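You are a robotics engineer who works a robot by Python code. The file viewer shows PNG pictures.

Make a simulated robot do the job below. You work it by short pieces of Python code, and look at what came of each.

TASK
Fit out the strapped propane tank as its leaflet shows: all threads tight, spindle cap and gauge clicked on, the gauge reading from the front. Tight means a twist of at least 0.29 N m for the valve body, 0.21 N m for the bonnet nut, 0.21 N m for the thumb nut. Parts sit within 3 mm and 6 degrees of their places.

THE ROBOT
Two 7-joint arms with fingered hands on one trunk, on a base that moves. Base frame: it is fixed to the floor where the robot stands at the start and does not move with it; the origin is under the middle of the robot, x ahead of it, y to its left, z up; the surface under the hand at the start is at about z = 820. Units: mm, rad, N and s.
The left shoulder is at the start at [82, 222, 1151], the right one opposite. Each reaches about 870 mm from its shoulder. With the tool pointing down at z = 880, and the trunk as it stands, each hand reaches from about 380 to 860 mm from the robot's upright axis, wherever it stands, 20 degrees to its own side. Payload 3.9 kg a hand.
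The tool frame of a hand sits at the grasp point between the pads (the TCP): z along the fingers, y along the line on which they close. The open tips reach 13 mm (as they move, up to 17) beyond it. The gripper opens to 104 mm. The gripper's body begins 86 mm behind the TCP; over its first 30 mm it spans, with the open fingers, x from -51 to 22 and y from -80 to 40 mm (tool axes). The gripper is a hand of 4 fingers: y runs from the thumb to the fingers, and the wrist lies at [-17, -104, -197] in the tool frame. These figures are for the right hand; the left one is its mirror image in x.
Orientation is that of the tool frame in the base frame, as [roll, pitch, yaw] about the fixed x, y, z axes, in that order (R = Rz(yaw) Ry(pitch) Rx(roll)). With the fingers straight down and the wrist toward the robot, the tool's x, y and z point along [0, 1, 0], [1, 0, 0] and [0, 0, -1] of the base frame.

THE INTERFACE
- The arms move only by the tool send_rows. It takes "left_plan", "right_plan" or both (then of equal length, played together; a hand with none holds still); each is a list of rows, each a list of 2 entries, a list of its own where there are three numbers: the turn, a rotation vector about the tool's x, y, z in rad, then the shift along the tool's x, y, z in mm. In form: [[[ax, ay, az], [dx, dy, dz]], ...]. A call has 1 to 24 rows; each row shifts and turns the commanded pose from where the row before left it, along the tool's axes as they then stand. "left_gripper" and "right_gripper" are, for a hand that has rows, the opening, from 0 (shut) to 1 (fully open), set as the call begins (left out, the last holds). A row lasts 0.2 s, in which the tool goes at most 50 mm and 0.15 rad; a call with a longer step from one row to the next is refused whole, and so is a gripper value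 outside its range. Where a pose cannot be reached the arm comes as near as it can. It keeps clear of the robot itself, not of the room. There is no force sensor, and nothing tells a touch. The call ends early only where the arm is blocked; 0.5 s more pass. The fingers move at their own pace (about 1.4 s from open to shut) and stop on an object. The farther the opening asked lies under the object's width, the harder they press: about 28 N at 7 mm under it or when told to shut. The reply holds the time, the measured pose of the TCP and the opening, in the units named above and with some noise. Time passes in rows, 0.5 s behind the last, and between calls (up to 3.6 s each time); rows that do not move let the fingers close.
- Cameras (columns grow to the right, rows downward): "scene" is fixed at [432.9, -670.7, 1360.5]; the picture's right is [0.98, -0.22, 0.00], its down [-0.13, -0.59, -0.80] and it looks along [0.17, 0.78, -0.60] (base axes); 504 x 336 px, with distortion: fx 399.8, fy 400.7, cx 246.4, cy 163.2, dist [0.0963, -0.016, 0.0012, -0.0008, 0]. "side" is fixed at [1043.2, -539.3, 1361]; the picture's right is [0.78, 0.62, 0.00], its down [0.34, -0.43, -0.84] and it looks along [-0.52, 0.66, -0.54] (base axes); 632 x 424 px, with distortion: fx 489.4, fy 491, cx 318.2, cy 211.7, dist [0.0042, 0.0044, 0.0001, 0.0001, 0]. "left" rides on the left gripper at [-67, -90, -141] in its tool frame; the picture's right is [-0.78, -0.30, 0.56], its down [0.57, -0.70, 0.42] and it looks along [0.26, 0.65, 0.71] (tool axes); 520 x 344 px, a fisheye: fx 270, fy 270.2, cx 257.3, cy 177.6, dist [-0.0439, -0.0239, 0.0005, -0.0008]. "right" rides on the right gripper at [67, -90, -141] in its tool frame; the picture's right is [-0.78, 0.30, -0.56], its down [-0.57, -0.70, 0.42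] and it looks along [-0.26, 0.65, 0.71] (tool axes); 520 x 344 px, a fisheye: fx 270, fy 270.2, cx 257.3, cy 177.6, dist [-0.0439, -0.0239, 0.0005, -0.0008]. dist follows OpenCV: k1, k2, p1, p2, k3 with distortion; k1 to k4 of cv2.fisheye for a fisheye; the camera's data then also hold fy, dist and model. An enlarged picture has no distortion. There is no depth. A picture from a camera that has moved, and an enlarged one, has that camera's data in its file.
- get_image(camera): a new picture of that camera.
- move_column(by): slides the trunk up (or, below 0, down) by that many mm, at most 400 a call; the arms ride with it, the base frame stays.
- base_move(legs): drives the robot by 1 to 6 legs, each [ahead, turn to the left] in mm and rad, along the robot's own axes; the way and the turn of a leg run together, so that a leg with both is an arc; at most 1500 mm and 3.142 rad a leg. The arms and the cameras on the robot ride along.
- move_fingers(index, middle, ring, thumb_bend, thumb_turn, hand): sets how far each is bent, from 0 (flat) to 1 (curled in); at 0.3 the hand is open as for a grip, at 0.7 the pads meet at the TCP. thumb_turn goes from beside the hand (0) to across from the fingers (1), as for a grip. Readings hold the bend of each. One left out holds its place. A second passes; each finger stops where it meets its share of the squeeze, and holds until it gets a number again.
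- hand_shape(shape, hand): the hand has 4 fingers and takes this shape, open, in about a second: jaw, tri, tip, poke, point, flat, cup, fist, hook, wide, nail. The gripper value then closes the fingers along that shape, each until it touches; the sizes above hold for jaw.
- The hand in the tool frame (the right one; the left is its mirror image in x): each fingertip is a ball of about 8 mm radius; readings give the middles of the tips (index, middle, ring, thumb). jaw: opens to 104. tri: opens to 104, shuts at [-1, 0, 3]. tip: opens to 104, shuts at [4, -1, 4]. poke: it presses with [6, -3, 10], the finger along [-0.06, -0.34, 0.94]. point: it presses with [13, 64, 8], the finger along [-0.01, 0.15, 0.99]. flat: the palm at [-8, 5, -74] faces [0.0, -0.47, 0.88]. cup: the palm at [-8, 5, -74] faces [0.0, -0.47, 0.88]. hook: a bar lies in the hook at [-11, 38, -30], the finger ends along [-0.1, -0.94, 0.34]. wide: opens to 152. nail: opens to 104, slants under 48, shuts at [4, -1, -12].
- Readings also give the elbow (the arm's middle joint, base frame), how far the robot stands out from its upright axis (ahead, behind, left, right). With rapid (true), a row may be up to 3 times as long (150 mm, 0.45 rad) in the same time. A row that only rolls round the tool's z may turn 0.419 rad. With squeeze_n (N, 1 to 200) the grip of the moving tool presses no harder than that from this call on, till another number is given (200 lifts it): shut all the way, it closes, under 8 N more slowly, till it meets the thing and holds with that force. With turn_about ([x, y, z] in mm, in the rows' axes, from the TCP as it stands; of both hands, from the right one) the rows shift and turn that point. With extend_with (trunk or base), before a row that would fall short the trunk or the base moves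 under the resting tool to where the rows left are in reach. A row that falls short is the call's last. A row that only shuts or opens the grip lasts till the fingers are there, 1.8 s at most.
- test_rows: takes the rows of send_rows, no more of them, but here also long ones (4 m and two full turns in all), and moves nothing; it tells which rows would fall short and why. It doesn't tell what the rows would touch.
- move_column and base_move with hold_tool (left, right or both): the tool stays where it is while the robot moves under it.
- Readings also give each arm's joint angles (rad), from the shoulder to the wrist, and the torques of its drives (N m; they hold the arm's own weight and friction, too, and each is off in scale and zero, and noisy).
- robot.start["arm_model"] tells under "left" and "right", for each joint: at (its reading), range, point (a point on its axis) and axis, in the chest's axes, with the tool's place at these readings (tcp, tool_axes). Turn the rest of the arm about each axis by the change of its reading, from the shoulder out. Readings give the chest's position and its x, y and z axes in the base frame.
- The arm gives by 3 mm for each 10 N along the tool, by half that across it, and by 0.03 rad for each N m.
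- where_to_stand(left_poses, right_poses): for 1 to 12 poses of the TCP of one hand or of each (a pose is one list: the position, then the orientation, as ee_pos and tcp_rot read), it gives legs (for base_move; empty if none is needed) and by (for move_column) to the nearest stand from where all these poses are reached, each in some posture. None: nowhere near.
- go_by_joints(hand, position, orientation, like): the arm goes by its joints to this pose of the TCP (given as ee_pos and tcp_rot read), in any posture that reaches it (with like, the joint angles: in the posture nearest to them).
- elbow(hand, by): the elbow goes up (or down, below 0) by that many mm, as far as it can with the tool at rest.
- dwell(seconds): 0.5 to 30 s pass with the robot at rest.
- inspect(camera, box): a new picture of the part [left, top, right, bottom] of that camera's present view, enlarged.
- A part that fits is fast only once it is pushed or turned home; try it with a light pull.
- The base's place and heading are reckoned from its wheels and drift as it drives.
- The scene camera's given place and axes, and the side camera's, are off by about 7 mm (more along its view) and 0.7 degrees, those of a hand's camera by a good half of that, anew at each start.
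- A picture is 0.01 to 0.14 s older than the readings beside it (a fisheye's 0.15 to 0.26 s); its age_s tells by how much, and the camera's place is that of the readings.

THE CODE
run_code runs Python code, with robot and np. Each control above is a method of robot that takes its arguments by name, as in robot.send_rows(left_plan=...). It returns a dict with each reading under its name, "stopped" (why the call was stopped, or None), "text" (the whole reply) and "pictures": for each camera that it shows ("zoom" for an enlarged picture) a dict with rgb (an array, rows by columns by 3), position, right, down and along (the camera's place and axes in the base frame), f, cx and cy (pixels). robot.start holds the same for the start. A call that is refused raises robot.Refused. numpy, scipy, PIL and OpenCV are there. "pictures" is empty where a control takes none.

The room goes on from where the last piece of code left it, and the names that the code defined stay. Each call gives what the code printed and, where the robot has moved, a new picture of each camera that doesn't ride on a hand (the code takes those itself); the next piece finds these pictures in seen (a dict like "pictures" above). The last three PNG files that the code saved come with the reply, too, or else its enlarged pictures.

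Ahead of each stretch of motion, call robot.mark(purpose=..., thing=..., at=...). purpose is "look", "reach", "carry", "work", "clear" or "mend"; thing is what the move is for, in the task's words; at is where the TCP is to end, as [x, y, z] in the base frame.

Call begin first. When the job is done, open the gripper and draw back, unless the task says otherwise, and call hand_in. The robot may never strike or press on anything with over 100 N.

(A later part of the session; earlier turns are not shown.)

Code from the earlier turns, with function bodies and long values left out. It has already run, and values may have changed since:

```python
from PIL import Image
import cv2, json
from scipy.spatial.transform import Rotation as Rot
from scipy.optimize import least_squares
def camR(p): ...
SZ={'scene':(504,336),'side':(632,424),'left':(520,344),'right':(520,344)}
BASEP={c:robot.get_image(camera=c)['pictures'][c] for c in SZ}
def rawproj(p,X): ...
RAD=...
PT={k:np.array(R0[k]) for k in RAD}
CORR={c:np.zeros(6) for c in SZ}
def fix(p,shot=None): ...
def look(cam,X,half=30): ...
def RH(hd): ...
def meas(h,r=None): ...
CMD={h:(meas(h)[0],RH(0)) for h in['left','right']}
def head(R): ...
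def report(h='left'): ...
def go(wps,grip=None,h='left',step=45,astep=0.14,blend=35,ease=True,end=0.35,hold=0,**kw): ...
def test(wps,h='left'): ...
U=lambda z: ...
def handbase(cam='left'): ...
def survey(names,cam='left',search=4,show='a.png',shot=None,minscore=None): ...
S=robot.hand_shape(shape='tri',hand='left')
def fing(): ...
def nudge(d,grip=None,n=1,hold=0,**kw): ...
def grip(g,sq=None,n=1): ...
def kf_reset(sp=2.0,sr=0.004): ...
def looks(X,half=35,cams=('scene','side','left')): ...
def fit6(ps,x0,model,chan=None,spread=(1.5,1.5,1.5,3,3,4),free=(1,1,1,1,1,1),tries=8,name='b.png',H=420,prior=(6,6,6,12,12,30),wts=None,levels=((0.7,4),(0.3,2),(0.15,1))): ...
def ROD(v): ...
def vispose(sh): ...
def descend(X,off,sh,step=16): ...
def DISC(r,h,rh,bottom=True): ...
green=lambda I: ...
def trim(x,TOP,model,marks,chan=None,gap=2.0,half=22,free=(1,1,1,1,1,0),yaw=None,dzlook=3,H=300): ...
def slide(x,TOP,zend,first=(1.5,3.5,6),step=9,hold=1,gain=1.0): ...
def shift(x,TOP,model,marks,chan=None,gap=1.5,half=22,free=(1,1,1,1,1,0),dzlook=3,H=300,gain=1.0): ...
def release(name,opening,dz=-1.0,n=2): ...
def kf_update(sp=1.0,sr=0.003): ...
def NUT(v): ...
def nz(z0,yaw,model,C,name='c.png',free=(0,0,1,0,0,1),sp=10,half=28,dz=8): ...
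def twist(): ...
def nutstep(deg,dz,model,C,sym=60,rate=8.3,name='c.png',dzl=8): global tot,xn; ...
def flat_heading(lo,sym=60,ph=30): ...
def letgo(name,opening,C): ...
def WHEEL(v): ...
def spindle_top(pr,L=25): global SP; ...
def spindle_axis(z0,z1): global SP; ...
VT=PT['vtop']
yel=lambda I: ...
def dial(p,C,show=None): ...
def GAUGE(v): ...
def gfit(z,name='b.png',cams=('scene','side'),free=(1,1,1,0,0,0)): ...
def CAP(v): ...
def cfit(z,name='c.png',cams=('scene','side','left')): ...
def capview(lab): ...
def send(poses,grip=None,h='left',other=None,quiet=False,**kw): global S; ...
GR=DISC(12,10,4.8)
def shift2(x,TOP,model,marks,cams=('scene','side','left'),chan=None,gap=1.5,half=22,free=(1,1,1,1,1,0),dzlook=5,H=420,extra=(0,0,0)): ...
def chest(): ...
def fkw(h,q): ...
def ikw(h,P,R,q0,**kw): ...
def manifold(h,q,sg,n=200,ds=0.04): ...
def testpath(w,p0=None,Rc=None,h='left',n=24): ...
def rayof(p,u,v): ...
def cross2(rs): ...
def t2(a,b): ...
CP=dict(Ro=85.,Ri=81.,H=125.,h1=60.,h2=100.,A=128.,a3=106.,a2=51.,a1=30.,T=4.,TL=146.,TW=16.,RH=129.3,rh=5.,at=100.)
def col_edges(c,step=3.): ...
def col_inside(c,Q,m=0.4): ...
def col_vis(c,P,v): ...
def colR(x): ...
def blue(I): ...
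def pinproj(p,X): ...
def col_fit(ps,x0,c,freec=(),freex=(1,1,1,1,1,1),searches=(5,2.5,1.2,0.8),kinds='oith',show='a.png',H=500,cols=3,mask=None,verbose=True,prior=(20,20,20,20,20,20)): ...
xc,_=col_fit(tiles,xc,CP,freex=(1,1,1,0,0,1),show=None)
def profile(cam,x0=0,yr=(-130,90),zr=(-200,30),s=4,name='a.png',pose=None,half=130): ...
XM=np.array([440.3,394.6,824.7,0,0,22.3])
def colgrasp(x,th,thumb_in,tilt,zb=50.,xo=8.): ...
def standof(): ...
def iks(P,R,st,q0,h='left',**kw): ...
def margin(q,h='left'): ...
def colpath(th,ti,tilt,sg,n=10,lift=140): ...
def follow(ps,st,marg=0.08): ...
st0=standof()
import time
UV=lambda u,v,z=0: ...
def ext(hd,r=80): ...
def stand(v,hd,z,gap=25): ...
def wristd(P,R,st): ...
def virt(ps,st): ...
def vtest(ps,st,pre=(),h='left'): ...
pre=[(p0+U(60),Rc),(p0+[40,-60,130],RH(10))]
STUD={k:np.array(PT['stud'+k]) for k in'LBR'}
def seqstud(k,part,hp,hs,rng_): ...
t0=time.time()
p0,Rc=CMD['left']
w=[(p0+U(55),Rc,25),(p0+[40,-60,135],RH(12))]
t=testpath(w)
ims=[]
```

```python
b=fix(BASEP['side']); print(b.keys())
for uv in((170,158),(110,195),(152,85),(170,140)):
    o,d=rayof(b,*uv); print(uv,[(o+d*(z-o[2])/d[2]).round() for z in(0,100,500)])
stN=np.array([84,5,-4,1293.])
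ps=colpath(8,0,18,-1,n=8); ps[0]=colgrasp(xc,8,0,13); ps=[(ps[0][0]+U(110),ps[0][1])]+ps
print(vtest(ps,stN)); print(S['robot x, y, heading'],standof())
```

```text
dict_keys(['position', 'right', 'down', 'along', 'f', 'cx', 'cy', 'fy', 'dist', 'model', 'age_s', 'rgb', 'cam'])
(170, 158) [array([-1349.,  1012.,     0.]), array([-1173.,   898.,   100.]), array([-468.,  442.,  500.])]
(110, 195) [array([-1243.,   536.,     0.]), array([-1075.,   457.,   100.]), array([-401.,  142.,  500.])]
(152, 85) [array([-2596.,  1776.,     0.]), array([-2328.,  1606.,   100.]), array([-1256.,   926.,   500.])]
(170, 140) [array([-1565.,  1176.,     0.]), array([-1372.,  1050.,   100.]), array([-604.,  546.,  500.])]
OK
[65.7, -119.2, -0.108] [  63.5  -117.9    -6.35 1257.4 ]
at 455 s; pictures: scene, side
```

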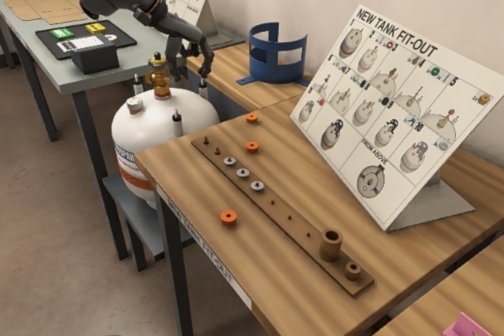

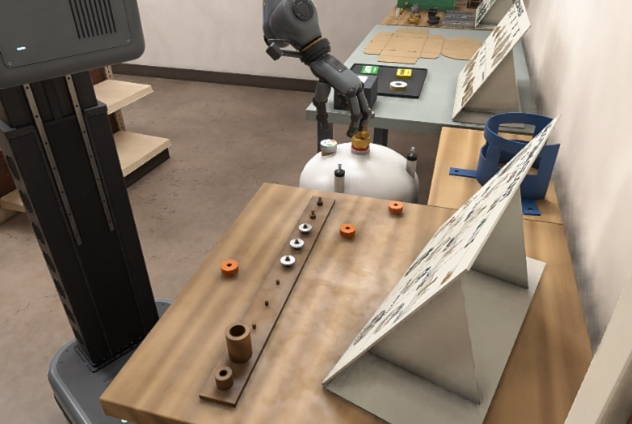

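```python
PGc=colgrasp(xc,8,0,13)
robot.mark(purpose='reach',thing='collar',at=list(PGc[0]))
m0=meas('left'); c0=CMD['left']; m0r=meas('right'); c0r=CMD['right']; s_before=standof()
S=robot.move_column(by=36); print(S['left_ee_pos'],S['stopped'])
assert S['left_ee_pos'][2]>990
S=robot.base_move(legs=[[0,1.517],[125,0],[0,-1.475]]); print(S['text'])
s_after=standof(); G=Rot.from_euler('z',s_after[2]-s_before[2],degrees=True).as_matrix()
tr=lambda c:(np.array([s_after[0],s_after[1],s_after[3]])+G@(c[0]-[s_before[0],s_before[1],s_before[3]]),G@c[1])
CMD['left']=tr(c0); CMD['right']=tr(c0r); kf_reset(); kf_update(); report()
```

```text
[508.2, 206.7, 999.1] None
time: 465.0
left_ee_pos: [514.9, 353.9, 1000.0]
left_tcp_rot: [-3.137, 0.003, 1.833]
left_gripper_width: 42.6
left_shape: tri
left_bend: [0.54, 0.54, 0.95, 0.54, 1.0]
left_fingertips: [[-9.6, 29.2, 4.4], [11.2, 28.5, 4.9], [30.5, -7.4, -53.7], [0.7, -30.2, 2.4]]
left_joint angles: [0.251, 2.143, -1.045, 2.496, 0.248, -0.625, 1.946]
left_joint torques: [6.72, 10.1, 6.51, -0.05, -0.88, -0.08, -0.05]
left_elbow: [191.5, 482.9, 1428.8]
right_ee_pos: [359.7, -431.4, 1064.5]
right_tcp_rot: [-3.14, -0.002, 0.903]
right_gripper_width: 103.6
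right_shape: jaw
right_bend: [0.3, 0.3, 0.3, 0.3, 0.98]
right_fingertips: [[11.9, 58.7, 2.4], [-11.0, 60.3, 4.0], [-35.9, 59.9, 0.3], [0.7, -59.6, 1.1]]
right_joint angles: [-0.927, 0.796, 0.941, 2.51, -2.204, 1.339, -2.492]
right_joint torques: [0.39, 6.41, 4.65, 1.48, 0.46, -0.53, 0.2]
right_elbow: [-68.6, -404.2, 1192.8]
trunk travel left (down, up): [-746.0, 194.0]
robot x, y, heading: [88.5, 8.9, -0.06]
stands out: [469.0, 235.0, 554.0, 499.0]
chest position: [87.3, 7.7, 1292.4]
chest axes: [[0.9983, -0.0586, -0.0003], [0.0586, 0.9983, 0.0], [0.0003, -0.0001, 1.0]]
t=465.0 left at [ 514.9  353.9 1000. ] hd 15.0 | meas-cmd [ 0.12 -0.16  0.52] rot(mrad) [-1.44  1.29  0.2 ] | w 42.6 stop None
at 465 s; pictures: scene, side
```

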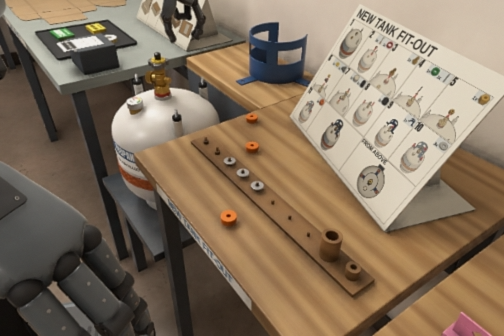

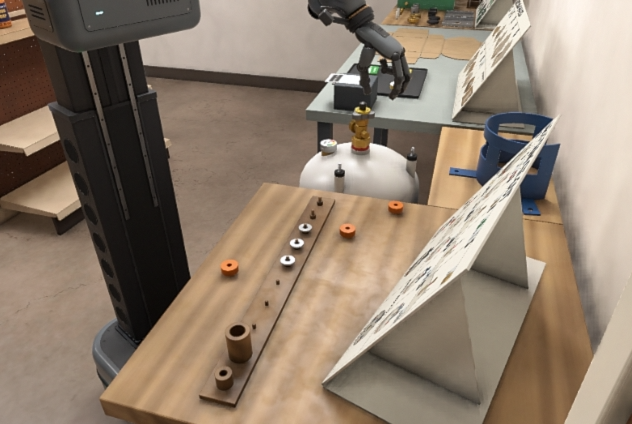

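```python
PT['grL']=np.array([371.85,502.8,825.2]);PT['grB']=np.array([558.7,443.9,825.2]);PT['grR']=np.array([468.0,269.75,825.2])
for k in'LBR': RAD['gr'+k]=[12.0]
print({k:RAD[k] for k in('studL','g1','w1','tn1','ch1','postL')})
bl=handbase('left'); br=handbase('right')
Image.fromarray(np.hstack([cv2.resize(b['rgb'],None,fx=1.8,fy=1.8,interpolation=cv2.INTER_CUBIC) for b in(bl,br)])).save('b.png')
svL=survey(['grL','grB','grR','studL','studB','studR','ch1','ch2','tn1','tn2'],search=12,show='a.png')
svR=survey(['w1','w2','w3','tn1','tn2','tn3','grR','grB'],cam='right',search=14,show='c.png')
```

```text
{'studL': [3.0], 'g1': [4.7, 12], 'w1': [12.3], 'tn1': [4.3, 14.7], 'ch1': [5], 'postL': [11.8]}
shot 60 {'grB': [-1.6, -3.5], 'grR': [3.1, 1.9], 'studB': [1.9, 2.1], 'studR': [3.4, 1.8], 'ch1': [1.7, 2.9], 'ch2': [1.7, 4.3], 'tn1': [3.6, 3.2], 'tn2': [4.7, 3.3]}
shot 61 {}
at 465 s; pictures: b.png, a.png
```

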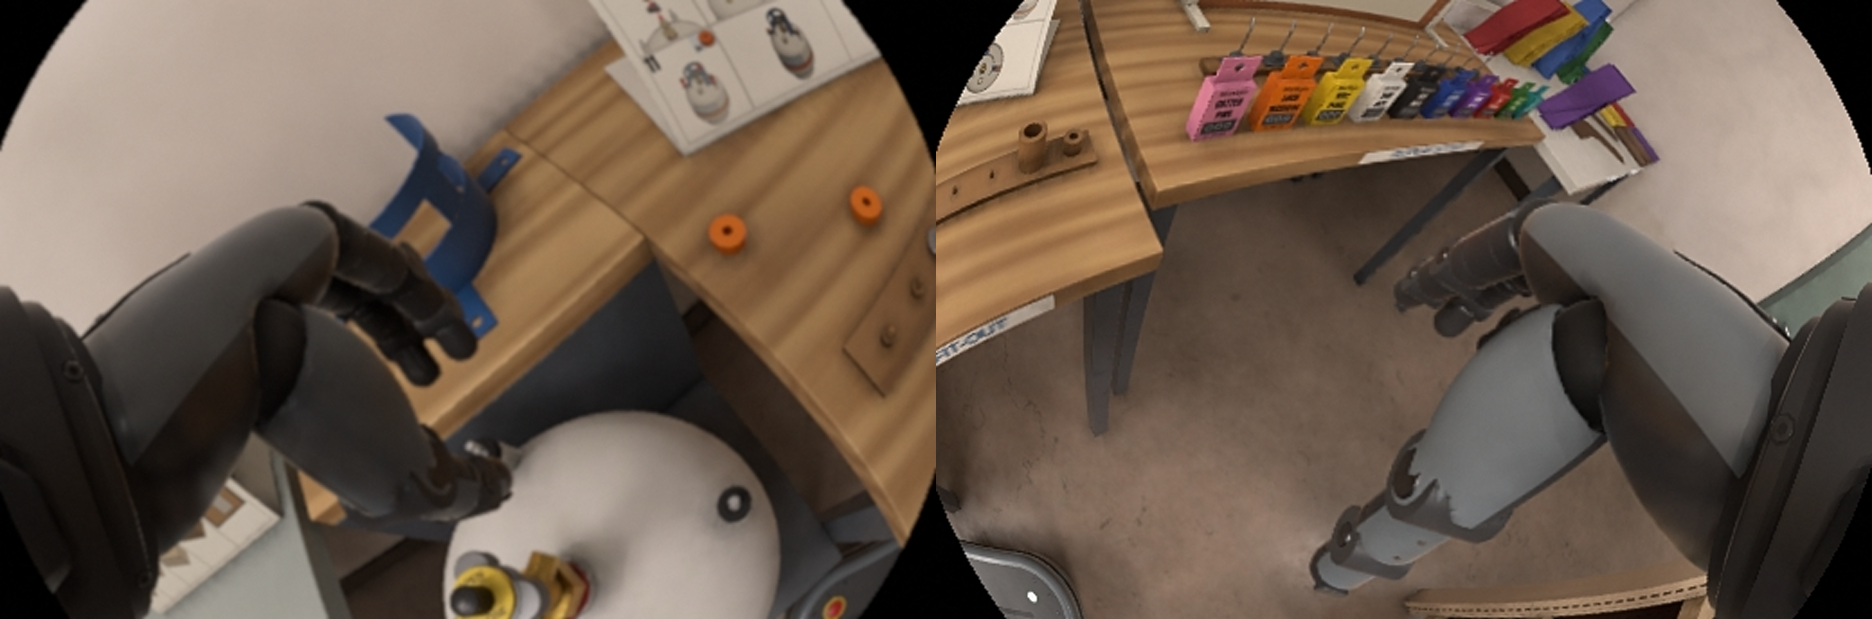

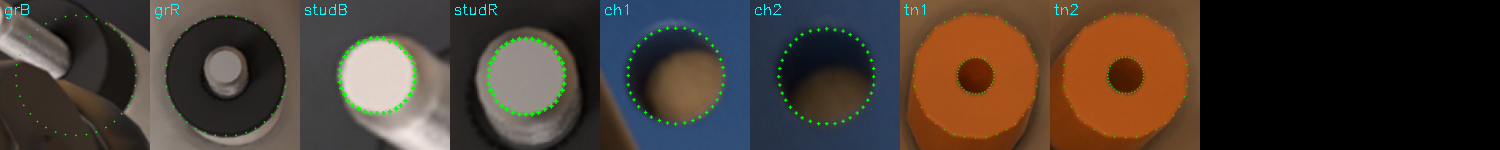

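```python
def reframe(pairs,gain=1.0):
    """pairs: (old point, apparent offset)"""
    global xc,XM,VT
    A=np.array([p[0][:2] for p in pairs]); D=np.array([p[1][:2] for p in pairs]); c=A.mean(0); r=A-c; t=D.mean(0)*gain; th=gain*((r[:,0]*(D-D.mean(0))[:,1]-r[:,1]*(D-D.mean(0))[:,0]).sum()/(r**2).sum())
    G=Rot.from_rotvec([0,0,th]).as_matrix(); c3=np.r_[c,0]; T=lambda X:c3+G@(np.array(X,float)-c3)+np.r_[t,0]
    print('shift',t,'at',c,'turn mrad %.1f'%(th*1000),'resid',np.round([np.linalg.norm((T(p[0])-p[0]-p[1])[:2]) for p in pairs],1))
    for k in PT: PT[k]=T(PT[k])
    for k in STUD: STUD[k]=np.array(PT['stud'+k])
    for cam in('scene','side'):
        b=BASEP[cam]; f=fix(b); R=camR(b); CORR[cam]=np.r_[R.T@(T(f['position'])-np.array(b['position'])),1000*Rot.from_matrix(R.T@G@camR(f)).as_rotvec()]
    for x_ in(xc,XM): x_[:3]=T(x_[:3]); x_[5]+=np.degrees(th)
    VT=T(np.r_[np.array(VT)[:2],902.])
reframe([(np.array(PT[k]),svL[1][k][2]) for k in('grR','studB','studR','ch1','ch2','tn1','tn2')])
for cam in('scene','side'): survey(['w1','w3','tn1','tn2','tn3','studB','studR','grL','ch1'],cam=cam,search=4,show=None)
survey(['grR','studB','studR','ch1','ch2','tn1','tn2'],show=None)
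# mounted pose of the collar from the three studs
def fitmount():
    hs=np.array([[129.3*np.cos(np.radians(a)),129.3*np.sin(np.radians(a))] for a in(0,100,-100)]); T_=np.array([STUD[k][:2] for k in'BLR'])
    f=least_squares(lambda y:(hs@Rot.from_euler('z',y[2],degrees=True).as_matrix()[:2,:2].T+y[:2]-T_).ravel(),[440,395,22.]); print(f.x,f.fun.round(2)); return np.r_[f.x[:2],825.2,0,0,f.x[2]]
XM=fitmount(); print(xc)
```

```text
shift [2.86 2.79] at [616.15 298.34] turn mrad 7.4 resid [0.2 0.3 0.3 0.4 0.6 0.2 0.5]
shot 62 {'w1': [0.0, -0.1], 'w3': [0.0, 0.0], 'tn1': [0.1, 0.1], 'tn2': [0.1, 0.2], 'tn3': [-0.0, -0.1], 'studB': [-0.1, -0.0], 'studR': [0.0, -0.1], 'grL': [-0.2, 0.5], 'ch1': [0.0, 0.1]}
shot 63 {'w1': [0.1, -0.2], 'w3': [0.1, 0.0], 'tn1': [0.0, -0.1], 'tn2': [0.0, 0.1], 'tn3': [0.1, 0.0], 'studB': [-0.0, 0.0], 'studR': [0.1, -0.1], 'grL': [2.1, 0.1], 'ch1': [0.0, 0.1]}
shot 64 {'grR': [0.1, 0.2], 'studB': [0.1, -0.3], 'studR': [0.3, 0.1], 'ch1': [-0.2, -0.4], 'ch2': [-0.5, -0.3], 'tn1': [0.0, 0.2], 'tn2': [0.2, 0.5]}
[442.27 396.03  22.8 ] [ 0.89  0.36 -0.93  0.95  0.04 -1.31]
[797.95 489.43 820.27   0.     0.   202.84]
at 465 s; pictures: 1743_zoom.png, 1744_zoom.png, 1745_zoom.png
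```

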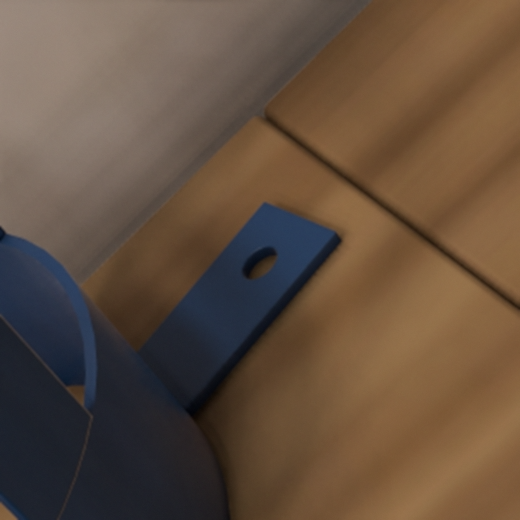

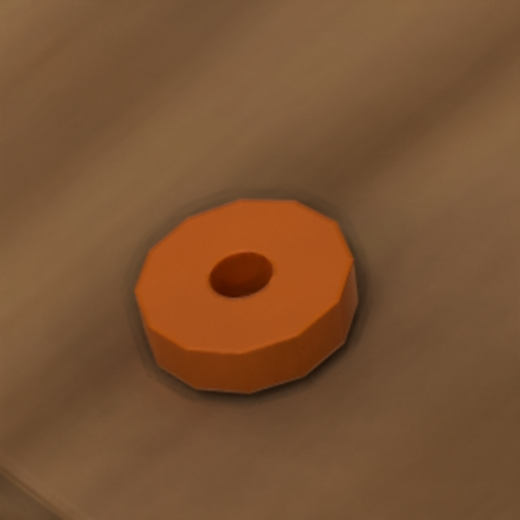

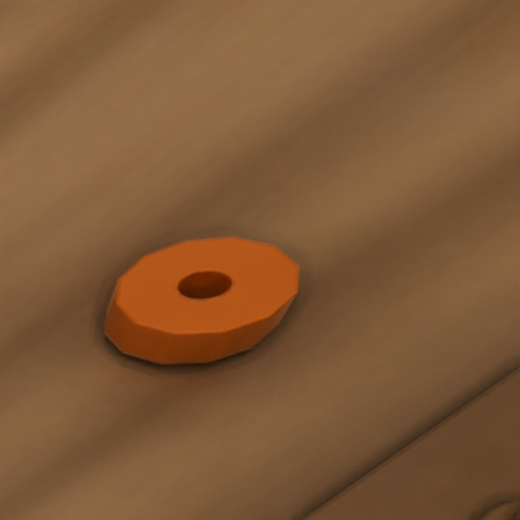

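```python
tiles=[look(c,X,h) for c in('scene','side') for X,h in(((790,470,915),75),((720,440,845),70),((840,410,850),70))]
CP.update(RH=128.05,TL=143.,Ro=85.5,Ri=82.5)
_,c_=col_fit(tiles,xc,CP,freec=('Ro','Ri','TL','TW','A','T'),freex=(1,1,0,0,0,1),show=None); print({k:round(float(v),1) for k,v in c_.items()})
xc,_=col_fit(tiles,xc,CP,freex=(1,1,1,0,0,1),show=None); Rc_=colR(xc)
print('holes',xc[:3]+Rc_@[128.05,0,4]-PT['ch1'],xc[:3]+Rc_@[128.05*np.cos(np.radians(100)),128.05*np.sin(np.radians(100)),4]-PT['ch2'])
def fitmount():
    hs=np.array([[128.05*np.cos(np.radians(a)),128.05*np.sin(np.radians(a))] for a in(0,100,-100)]); T_=np.array([STUD[k][:2] for k in'BLR'])
    f=least_squares(lambda y:(hs@Rot.from_euler('z',y[2],degrees=True).as_matrix()[:2,:2].T+y[:2]-T_).ravel(),[440,395,22.]); print(f.x,f.fun.round(2)); return np.r_[f.x[:2],825.2,0,0,f.x[2]]
XM=fitmount()
PGc=colgrasp(xc,8,0,13,zb=53); print(PGc[0],head(PGc[1]))
ps=colpath(8,0,18,-1,n=8); ps[0]=PGc; ps=[(ps[0][0]+U(110),ps[0][1])]+ps; t=test(ps); print(t); assert 'every row' in t
S=robot.hand_shape(shape='jaw',hand='left'); fing()
go([(PGc[0]+U(125)+[-30,-15,0],PGc[1],30),(PGc[0]+U(95),PGc[1])],grip=0.36,hold=2); kf_update(); fing(); print(S['left_joint angles'],S['left_elbow'])
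```

```text
collar [797.83 489.37 820.27] tilt deg [0. 0.] yaw 202.88 [(205, 0.06), (79, 0.09), (78, 0.07), (142, 0.07), (76, 0.08), (69, 0.12)]
{'Ro': 85.8, 'Ri': 83.1, 'H': 125.0, 'h1': 60.0, 'h2': 100.0, 'A': 130.0, 'a3': 108.0, 'a2': 52.0, 'a1': 30.0, 'T': 4.1, 'TL': 143.8, 'TW': 15.4, 'RH': 128.1, 'rh': 5.0, 'at': 100.0}
collar [797.69 488.87 820.44] tilt deg [0. 0.] yaw 202.86 [(194, 0.18), (85, 0.13), (80, 0.16), (134, 0.13), (75, 0.19), (65, 0.33)]
holes [-0.29 -0.51  0.43] [-0.21 -0.38  0.42]
[442.52 396.14  22.8 ] [-0.01 -0.02  0.    0.    0.01  0.01]
[728.57 438.26 876.85] 30.85714042088676
every row is in reach
left fingertips at the last pose, as now bent (base frame): [[482.0, 441.0, 884.0], [492.0, 424.0, 884.0], [547.0, 434.0, 928.0], [535.0, 462.0, 867.0]]
bend [0.32, 0.31, 0.37, 0.37, 0.98] tips [[-11.9, 58.1, 1.9], [11.7, 58.4, 4.1], [33.8, 49.0, 2.6], [0.2, -59.2, 0.9]] w 92.6 tq [6.2, 10.22, 6.29, -0.84, -0.84, -0.18, 0.02]
t=468.3 left at [727.  437.9 971.3] hd 30.9 | meas-cmd [-1.57 -0.36 -0.55] rot(mrad) [-0.5  -1.11  0.65] | w 37.5 stop None
bend [0.55, 0.56, 0.56, 0.56, 1.0] tips [[-9.7, 27.5, 4.2], [10.3, 26.5, 4.5], [32.1, 26.6, 1.3], [0.3, -27.7, 3.3]] w 37.5 tq [12.29, 12.1, 10.45, 0.28, -1.37, 0.08, 0.03]
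[0.501, 1.412, -0.972, 1.761, 0.335, -0.916, 1.655] [281.0, 493.2, 1248.8]
at 468 s; pictures: scene, side, 1749_zoom.png, 1750_zoom.png, 1751_zoom.png
```

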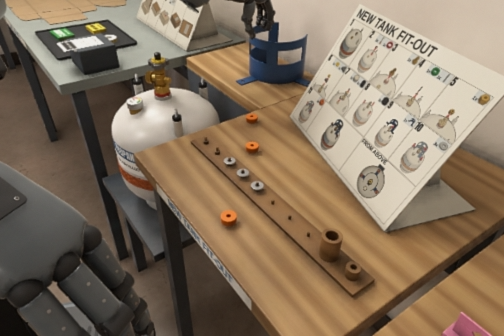

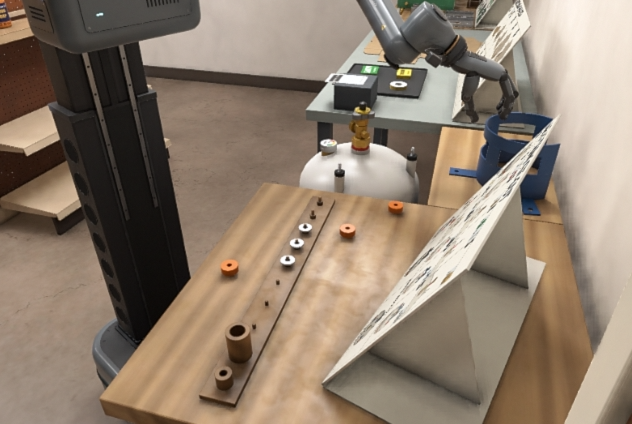

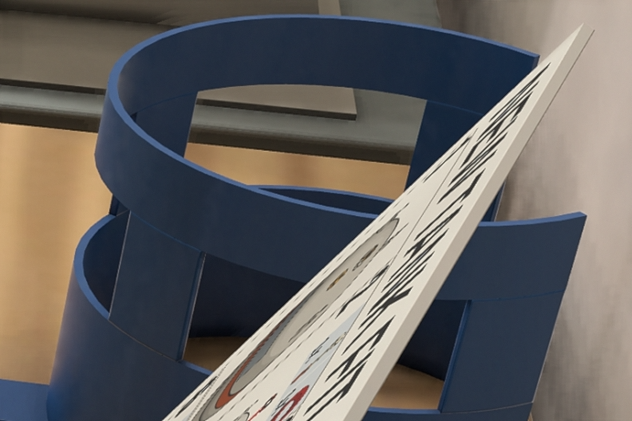

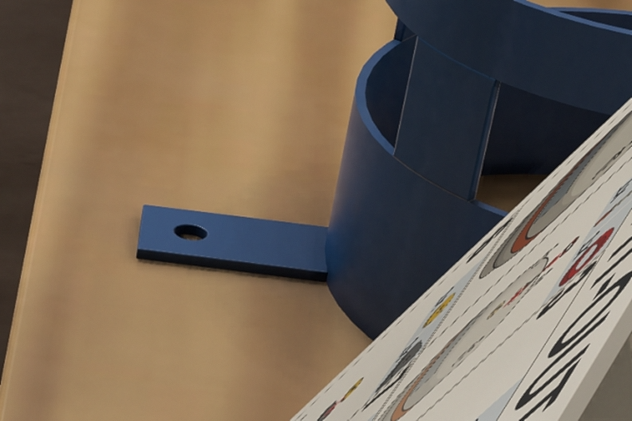

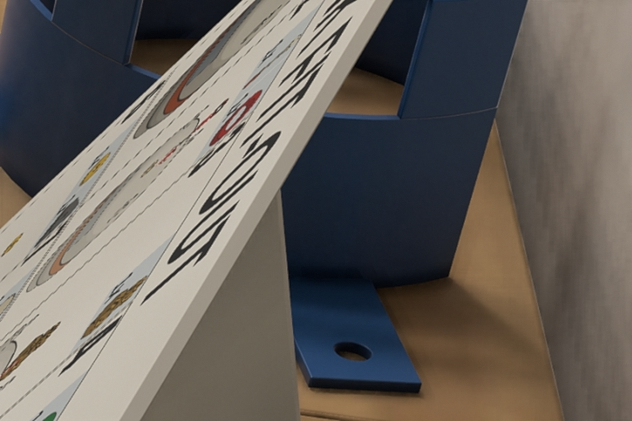

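```python
CP.update(Ro=85.9,Ri=83.0,TL=143.9,TW=15.4,T=4.05)
xc,_=col_fit(tiles,xc,CP,freex=(1,1,1,0,0,1),show=None)
def coltiles(x,cams,pts=((0,0,110,75),(128,0,2,35),(-22,126,2,35),(-22,-126,2,35),(60,0,40,70))):
    out=[]
    for c in cams:
        b=fix(handbase(c)) if c=='left' else fix(BASEP[c])
        for q in pts:
            X=x[:3]+colR(x)@np.array(q[:3],float); v=(X-b['position'])@camR(b)
            if v[2]<=0 or np.degrees(np.arctan2(np.hypot(v[0],v[1]),v[2]))>56: continue
            u=rawproj(b,X)[0]
            if not(3<u[0]<SZ[c][0]-3 and 3<u[1]<SZ[c][1]-3): continue
            hh=min(q[3],0.5*np.linalg.norm(v))
            p=look(c,X,hh)
            if p is not None: out.append(p)
    return out
tl=coltiles(xc,['left']); xh,_=col_fit(tl,xc,CP,H=400); print('hand cam sees it off by',xh-xc)
PGc=colgrasp(xc,8,0,13,zb=53); dH=np.r_[(xh-xc)[:3]]*0.7
assert np.abs(dH).max()<3
go([(PGc[0]+dH+U(7),PGc[1])],step=24,end=0.25,hold=2); fing()
Image.fromarray(np.hstack([profile('scene',-9,(-100,80),(-140,25),5,half=95),profile('side',-9,(-100,80),(-140,25),5,half=95)])).save('b.png')
```

```text
collar [797.88 489.44 820.26] tilt deg [0. 0.] yaw 202.86 [(199, 0.08), (82, 0.08), (78, 0.08), (143, 0.08), (76, 0.08), (69, 0.12)]
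collar [797.79 489.56 819.77] tilt deg [-0.04  0.01] yaw 202.70 [(77, 0.08), (58, 0.09), (44, 0.2), (7, 0.12), (109, 0.1)]
hand cam sees it off by [-0.09  0.13 -0.49 -0.06  0.02 -0.16]
t=470.1 left at [729.2 440.6 884. ] hd 30.9 | meas-cmd [0.49 1.69 0.67] rot(mrad) [ 0.53 -2.83  0.55] | w 37.5 stop None
bend [0.55, 0.56, 0.56, 0.56, 1.0] tips [[-9.7, 27.5, 4.2], [10.3, 26.5, 4.5], [32.1, 26.6, 1.3], [0.3, -27.7, 3.3]] w 37.5 tq [11.9, 11.18, 9.35, 0.67, -1.25, 0.04, 0.07]
at 470 s; pictures: scene, side, a.png, b.png
```

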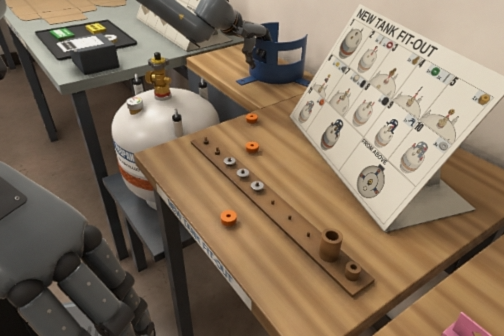

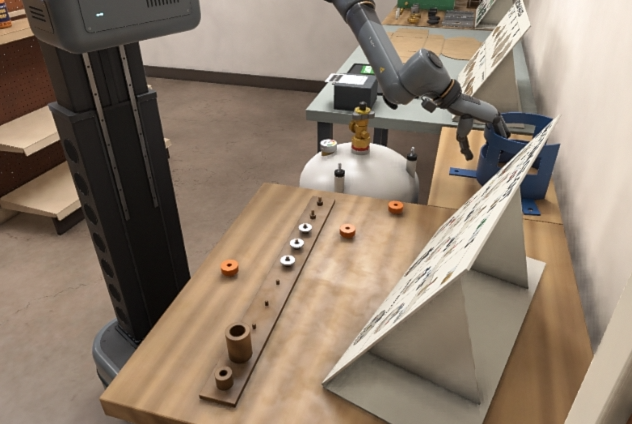

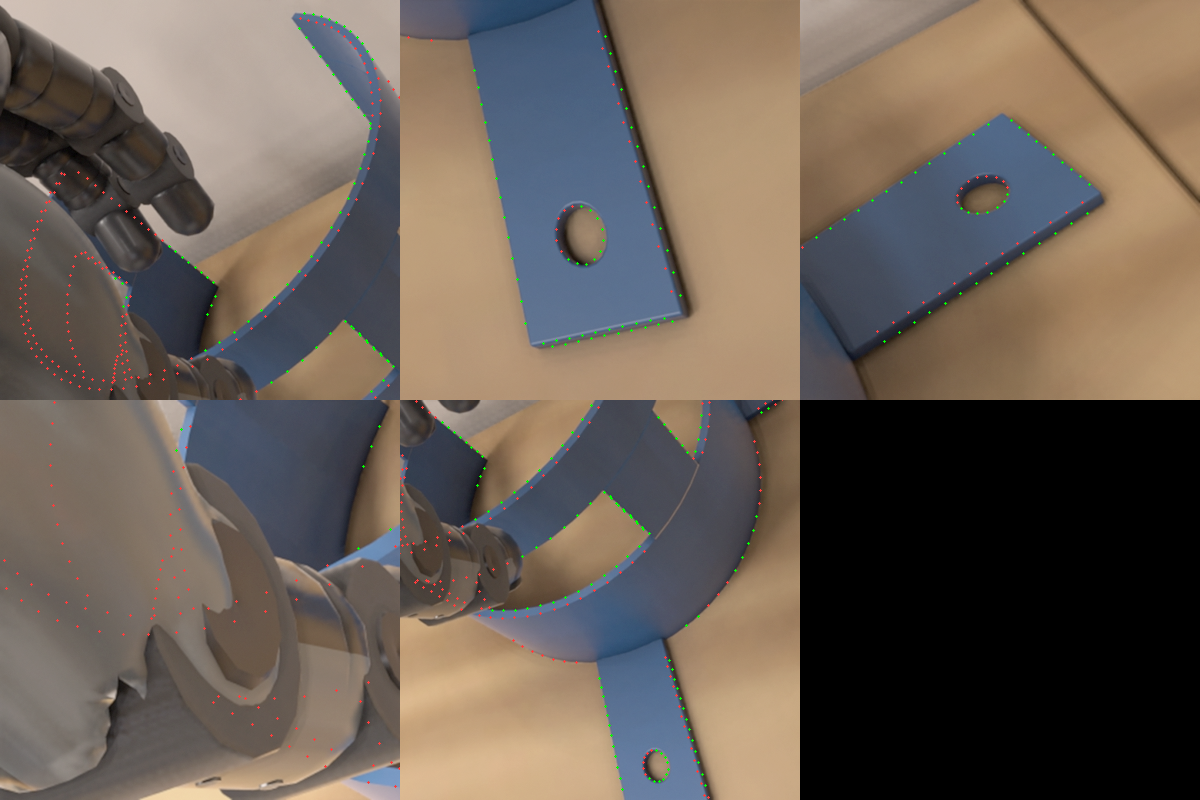

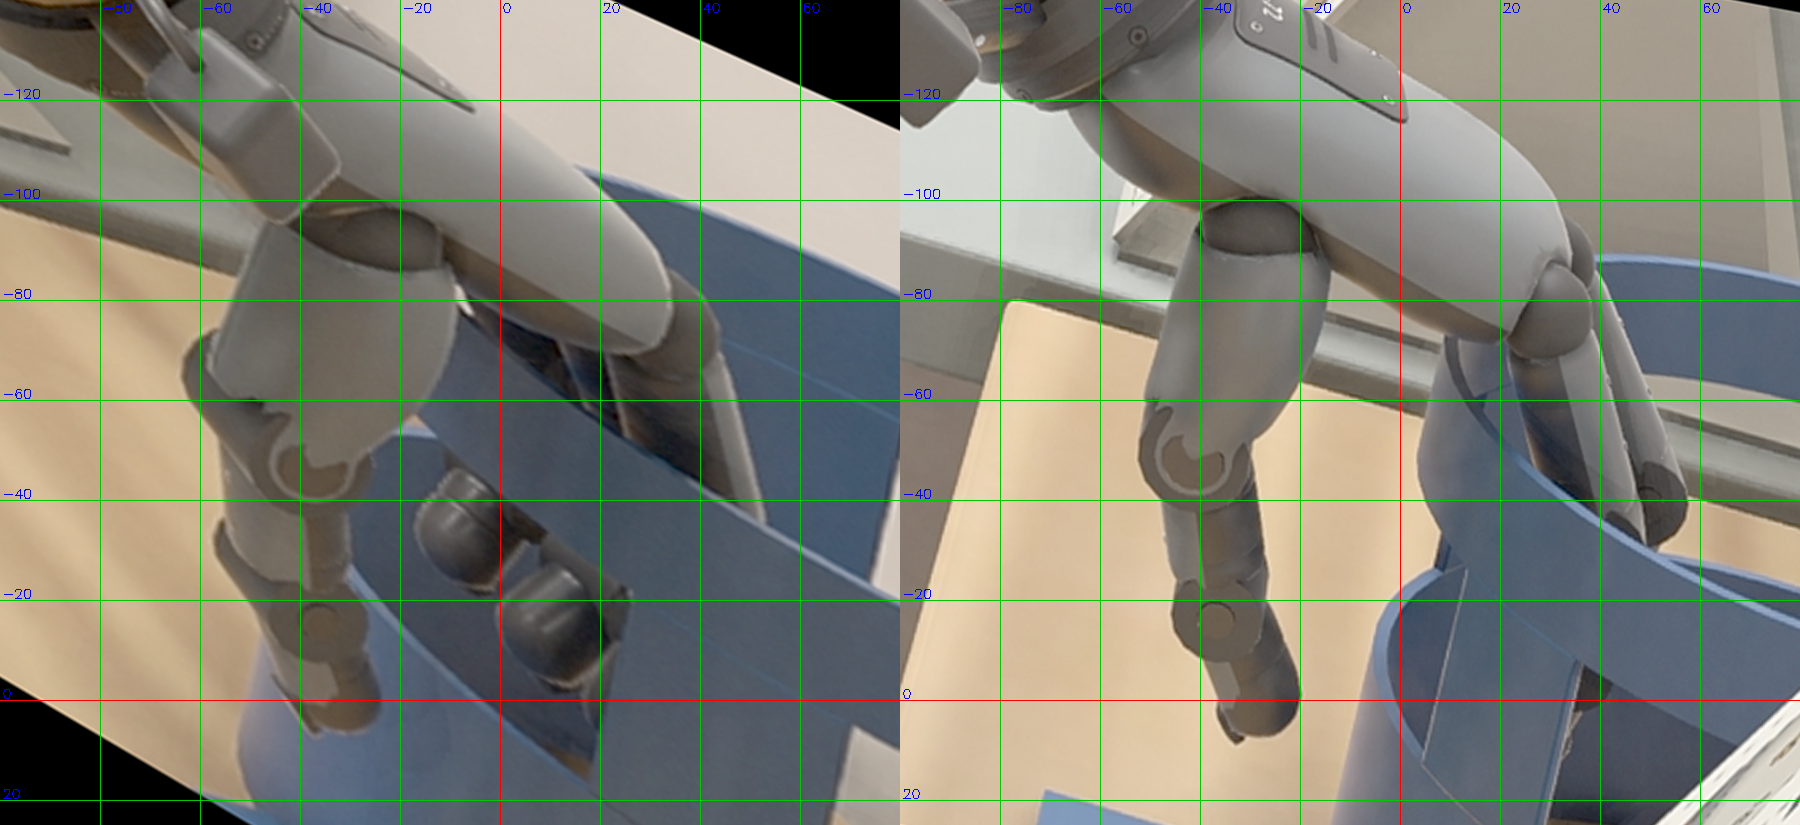

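```python
r_pre=S
nudge((-0.3,-0.8,-8.5),n=2,quiet=True); print(S['left_ee_pos'],S['left_joint torques'])
grip(0,200); print(S['left_ee_pos'])
tl=coltiles(xc,['scene','side','left'],pts=((0,0,110,75),(70,0,25,70),(-22,126,2,35))); xg,_=col_fit(tl,xc,CP,H=380,cols=4); print(xg-xc)
Image.fromarray(np.hstack([profile('scene',-9,(-100,80),(-140,25),4,half=95),profile('side',-9,(-100,80),(-140,25),4,half=95)])).save('b.png')
```

```text
[729.5, 440.4, 875.3] [12.44, 11.91, 9.64, 1.04, -1.16, -0.03, 0.03]
t=473.0 left at [728.1 439.1 873.8] hd 30.8 | meas-cmd [-0.31  0.99 -1.03] rot(mrad) [-4.42  9.36 -1.44] | w 4.4 stop None
bend [0.7, 0.7, 0.67, 0.7, 1.0] tips [[-7.9, 9.9, 2.3], [10.8, 7.8, 3.6], [30.7, 13.6, -0.4], [0.2, -6.7, 1.9]] w 4.4 tq [14.77, 12.84, 10.35, 0.12, -1.47, -0.2, -0.11]
[728.1, 439.1, 873.8]
collar [797.88 489.34 820.27] tilt deg [-0.    0.01] yaw 202.89 [(122, 0.11), (86, 0.08), (21, 0.15), (99, 0.08), (84, 0.04), (35, 0.27), (45, 0.21), (62, 0.13), (12, 0.72)]
[-0.01 -0.09  0.01 -0.    0.02  0.02]
at 473 s; pictures: scene, side, a.png, b.png
```

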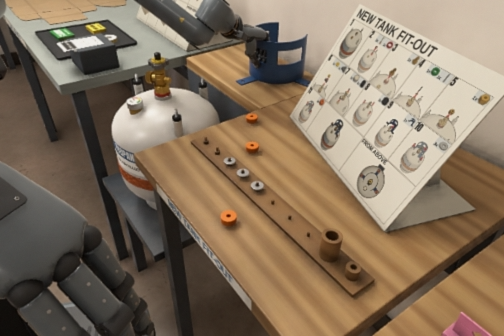

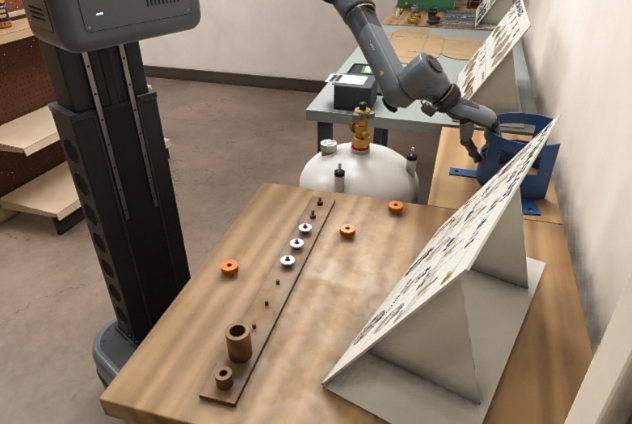

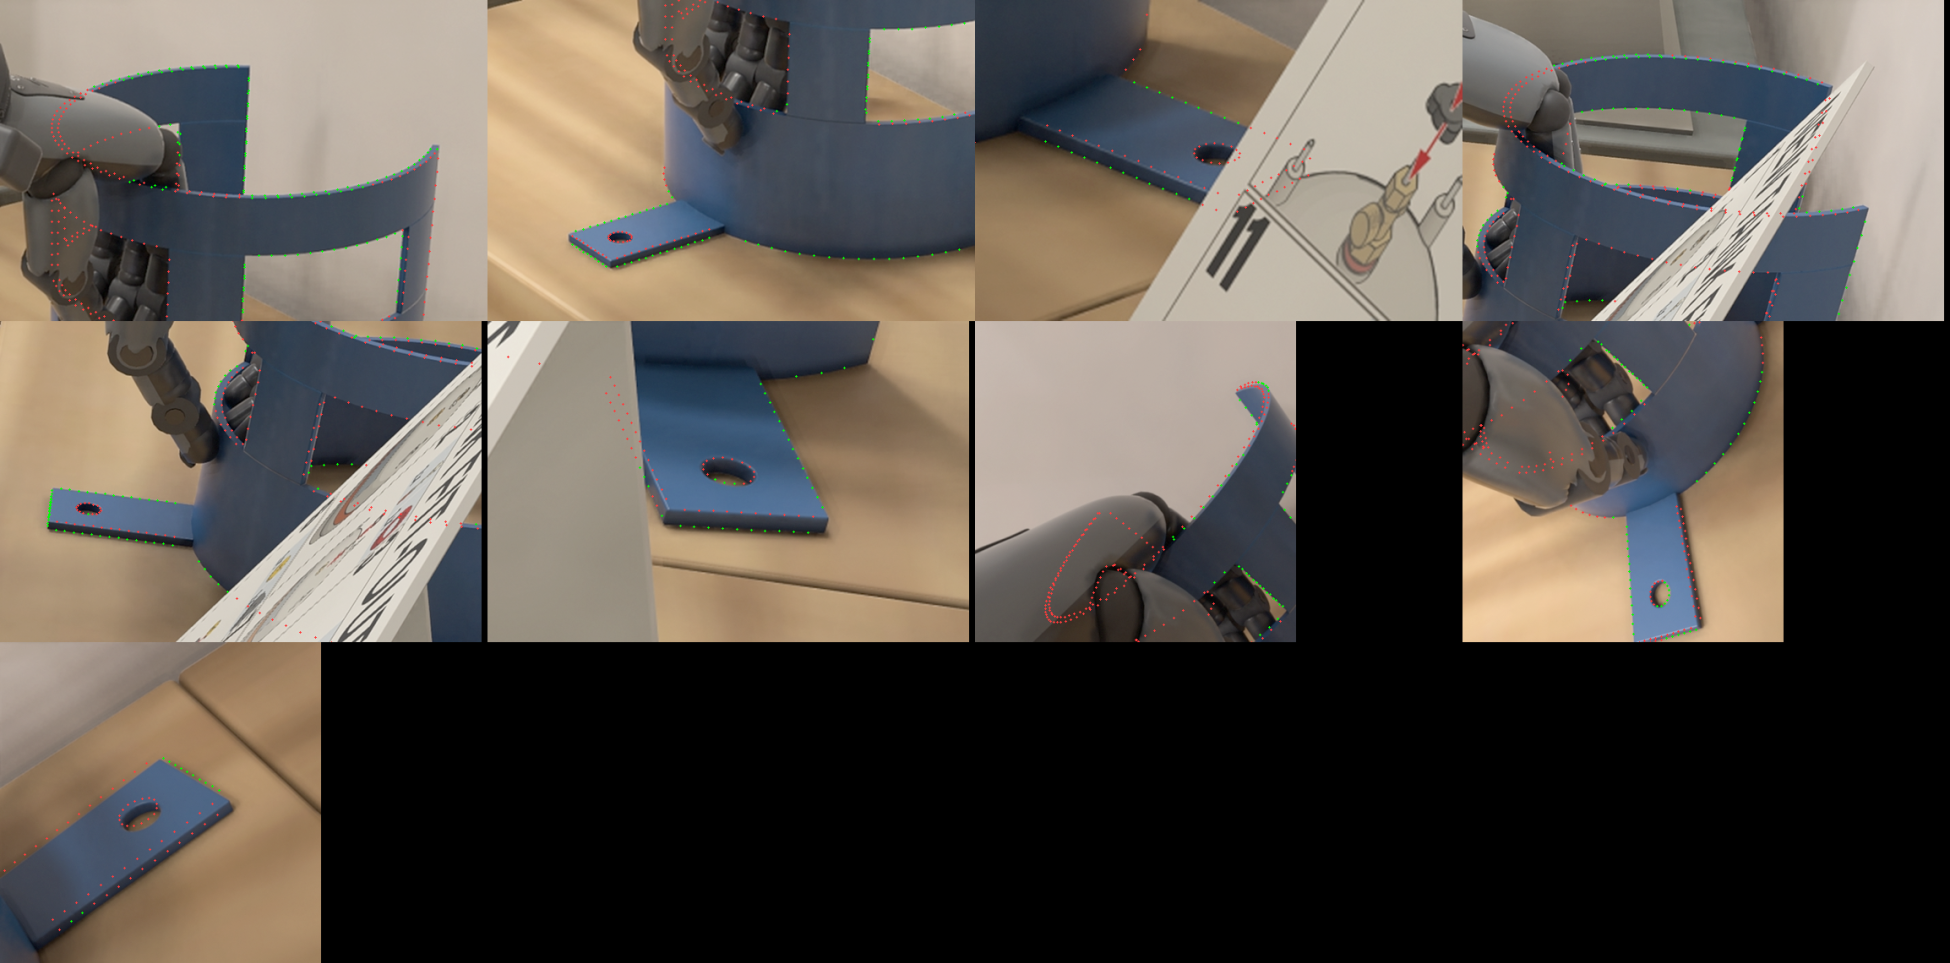

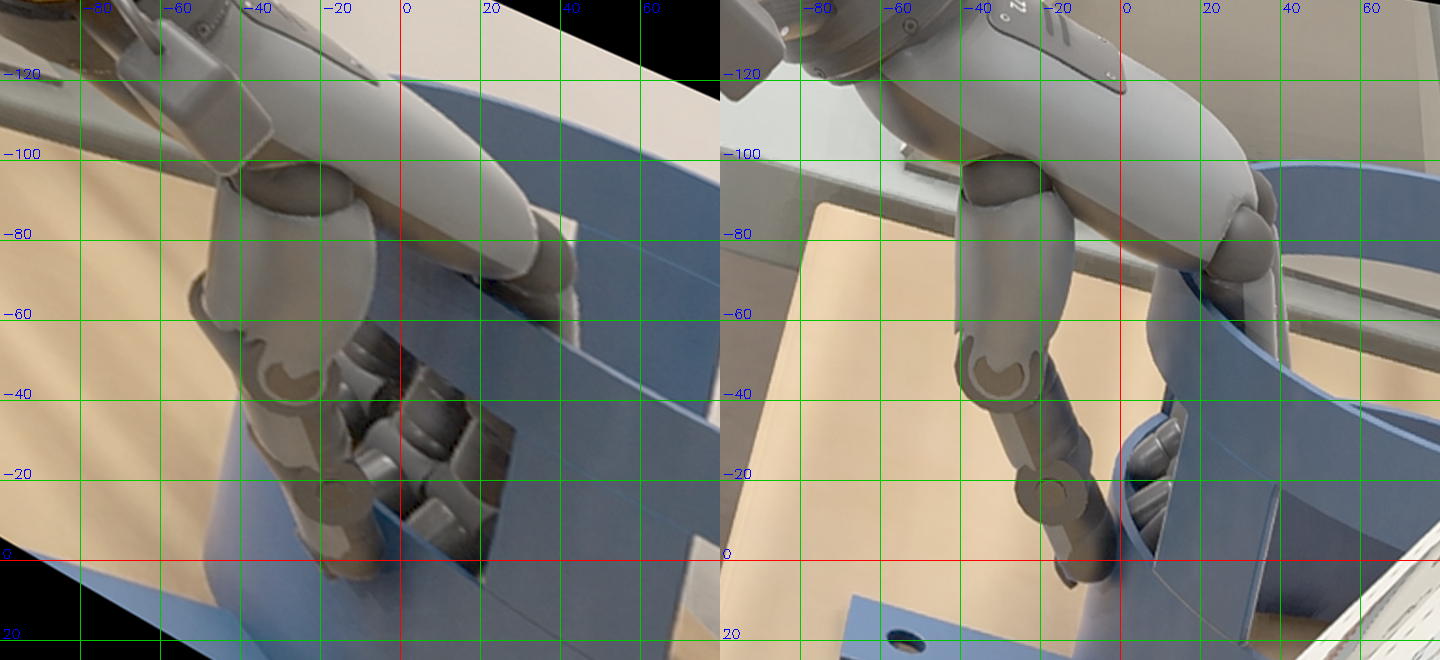

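```python
PM=colgrasp(XM,8,0,13,zb=51); robot.mark(purpose='carry',thing='collar',at=list(PM[0]))
p0,Rc=CMD['left']; r_grip=S
send([(p0+U(z),Rc) for z in(2,6,12,20,28,33,35,35)]); fing()
x0=xc+[0,0,33,0,0,0]
tl=coltiles(x0,['scene','side'],pts=((0,0,110,85),(70,0,25,80),(-22,126,2,45))); xg,_=col_fit(tl,x0,CP,searches=(10,6,3,1.5,0.8),H=400,cols=3); print(xg-xc)
```

```text
t=475.5 left at [728.7 437.7 909.5] hd 30.9 | meas-cmd [ 0.29 -0.41 -0.33] rot(mrad) [ 0.87 -1.46  0.55] | w 3.6 stop None
bend [0.7, 0.7, 0.67, 0.7, 1.0] tips [[-7.9, 9.9, 2.3], [10.8, 7.8, 3.6], [30.7, 12.6, -0.1], [-0.5, -8.0, 2.3]] w 3.6 tq [16.63, 14.43, 13.27, 0.48, -2.43, -0.1, 0.1]
collar [797.91 488.95 856.27] tilt deg [ 0.35 -0.54] yaw 203.50 [(134, 0.1), (100, 0.09), (39, 0.06), (118, 0.08), (106, 0.07), (45, 0.1)]
[ 0.03 -0.48 36.01  0.61 -0.94  0.63]
at 475 s; pictures: scene, side, a.png
```

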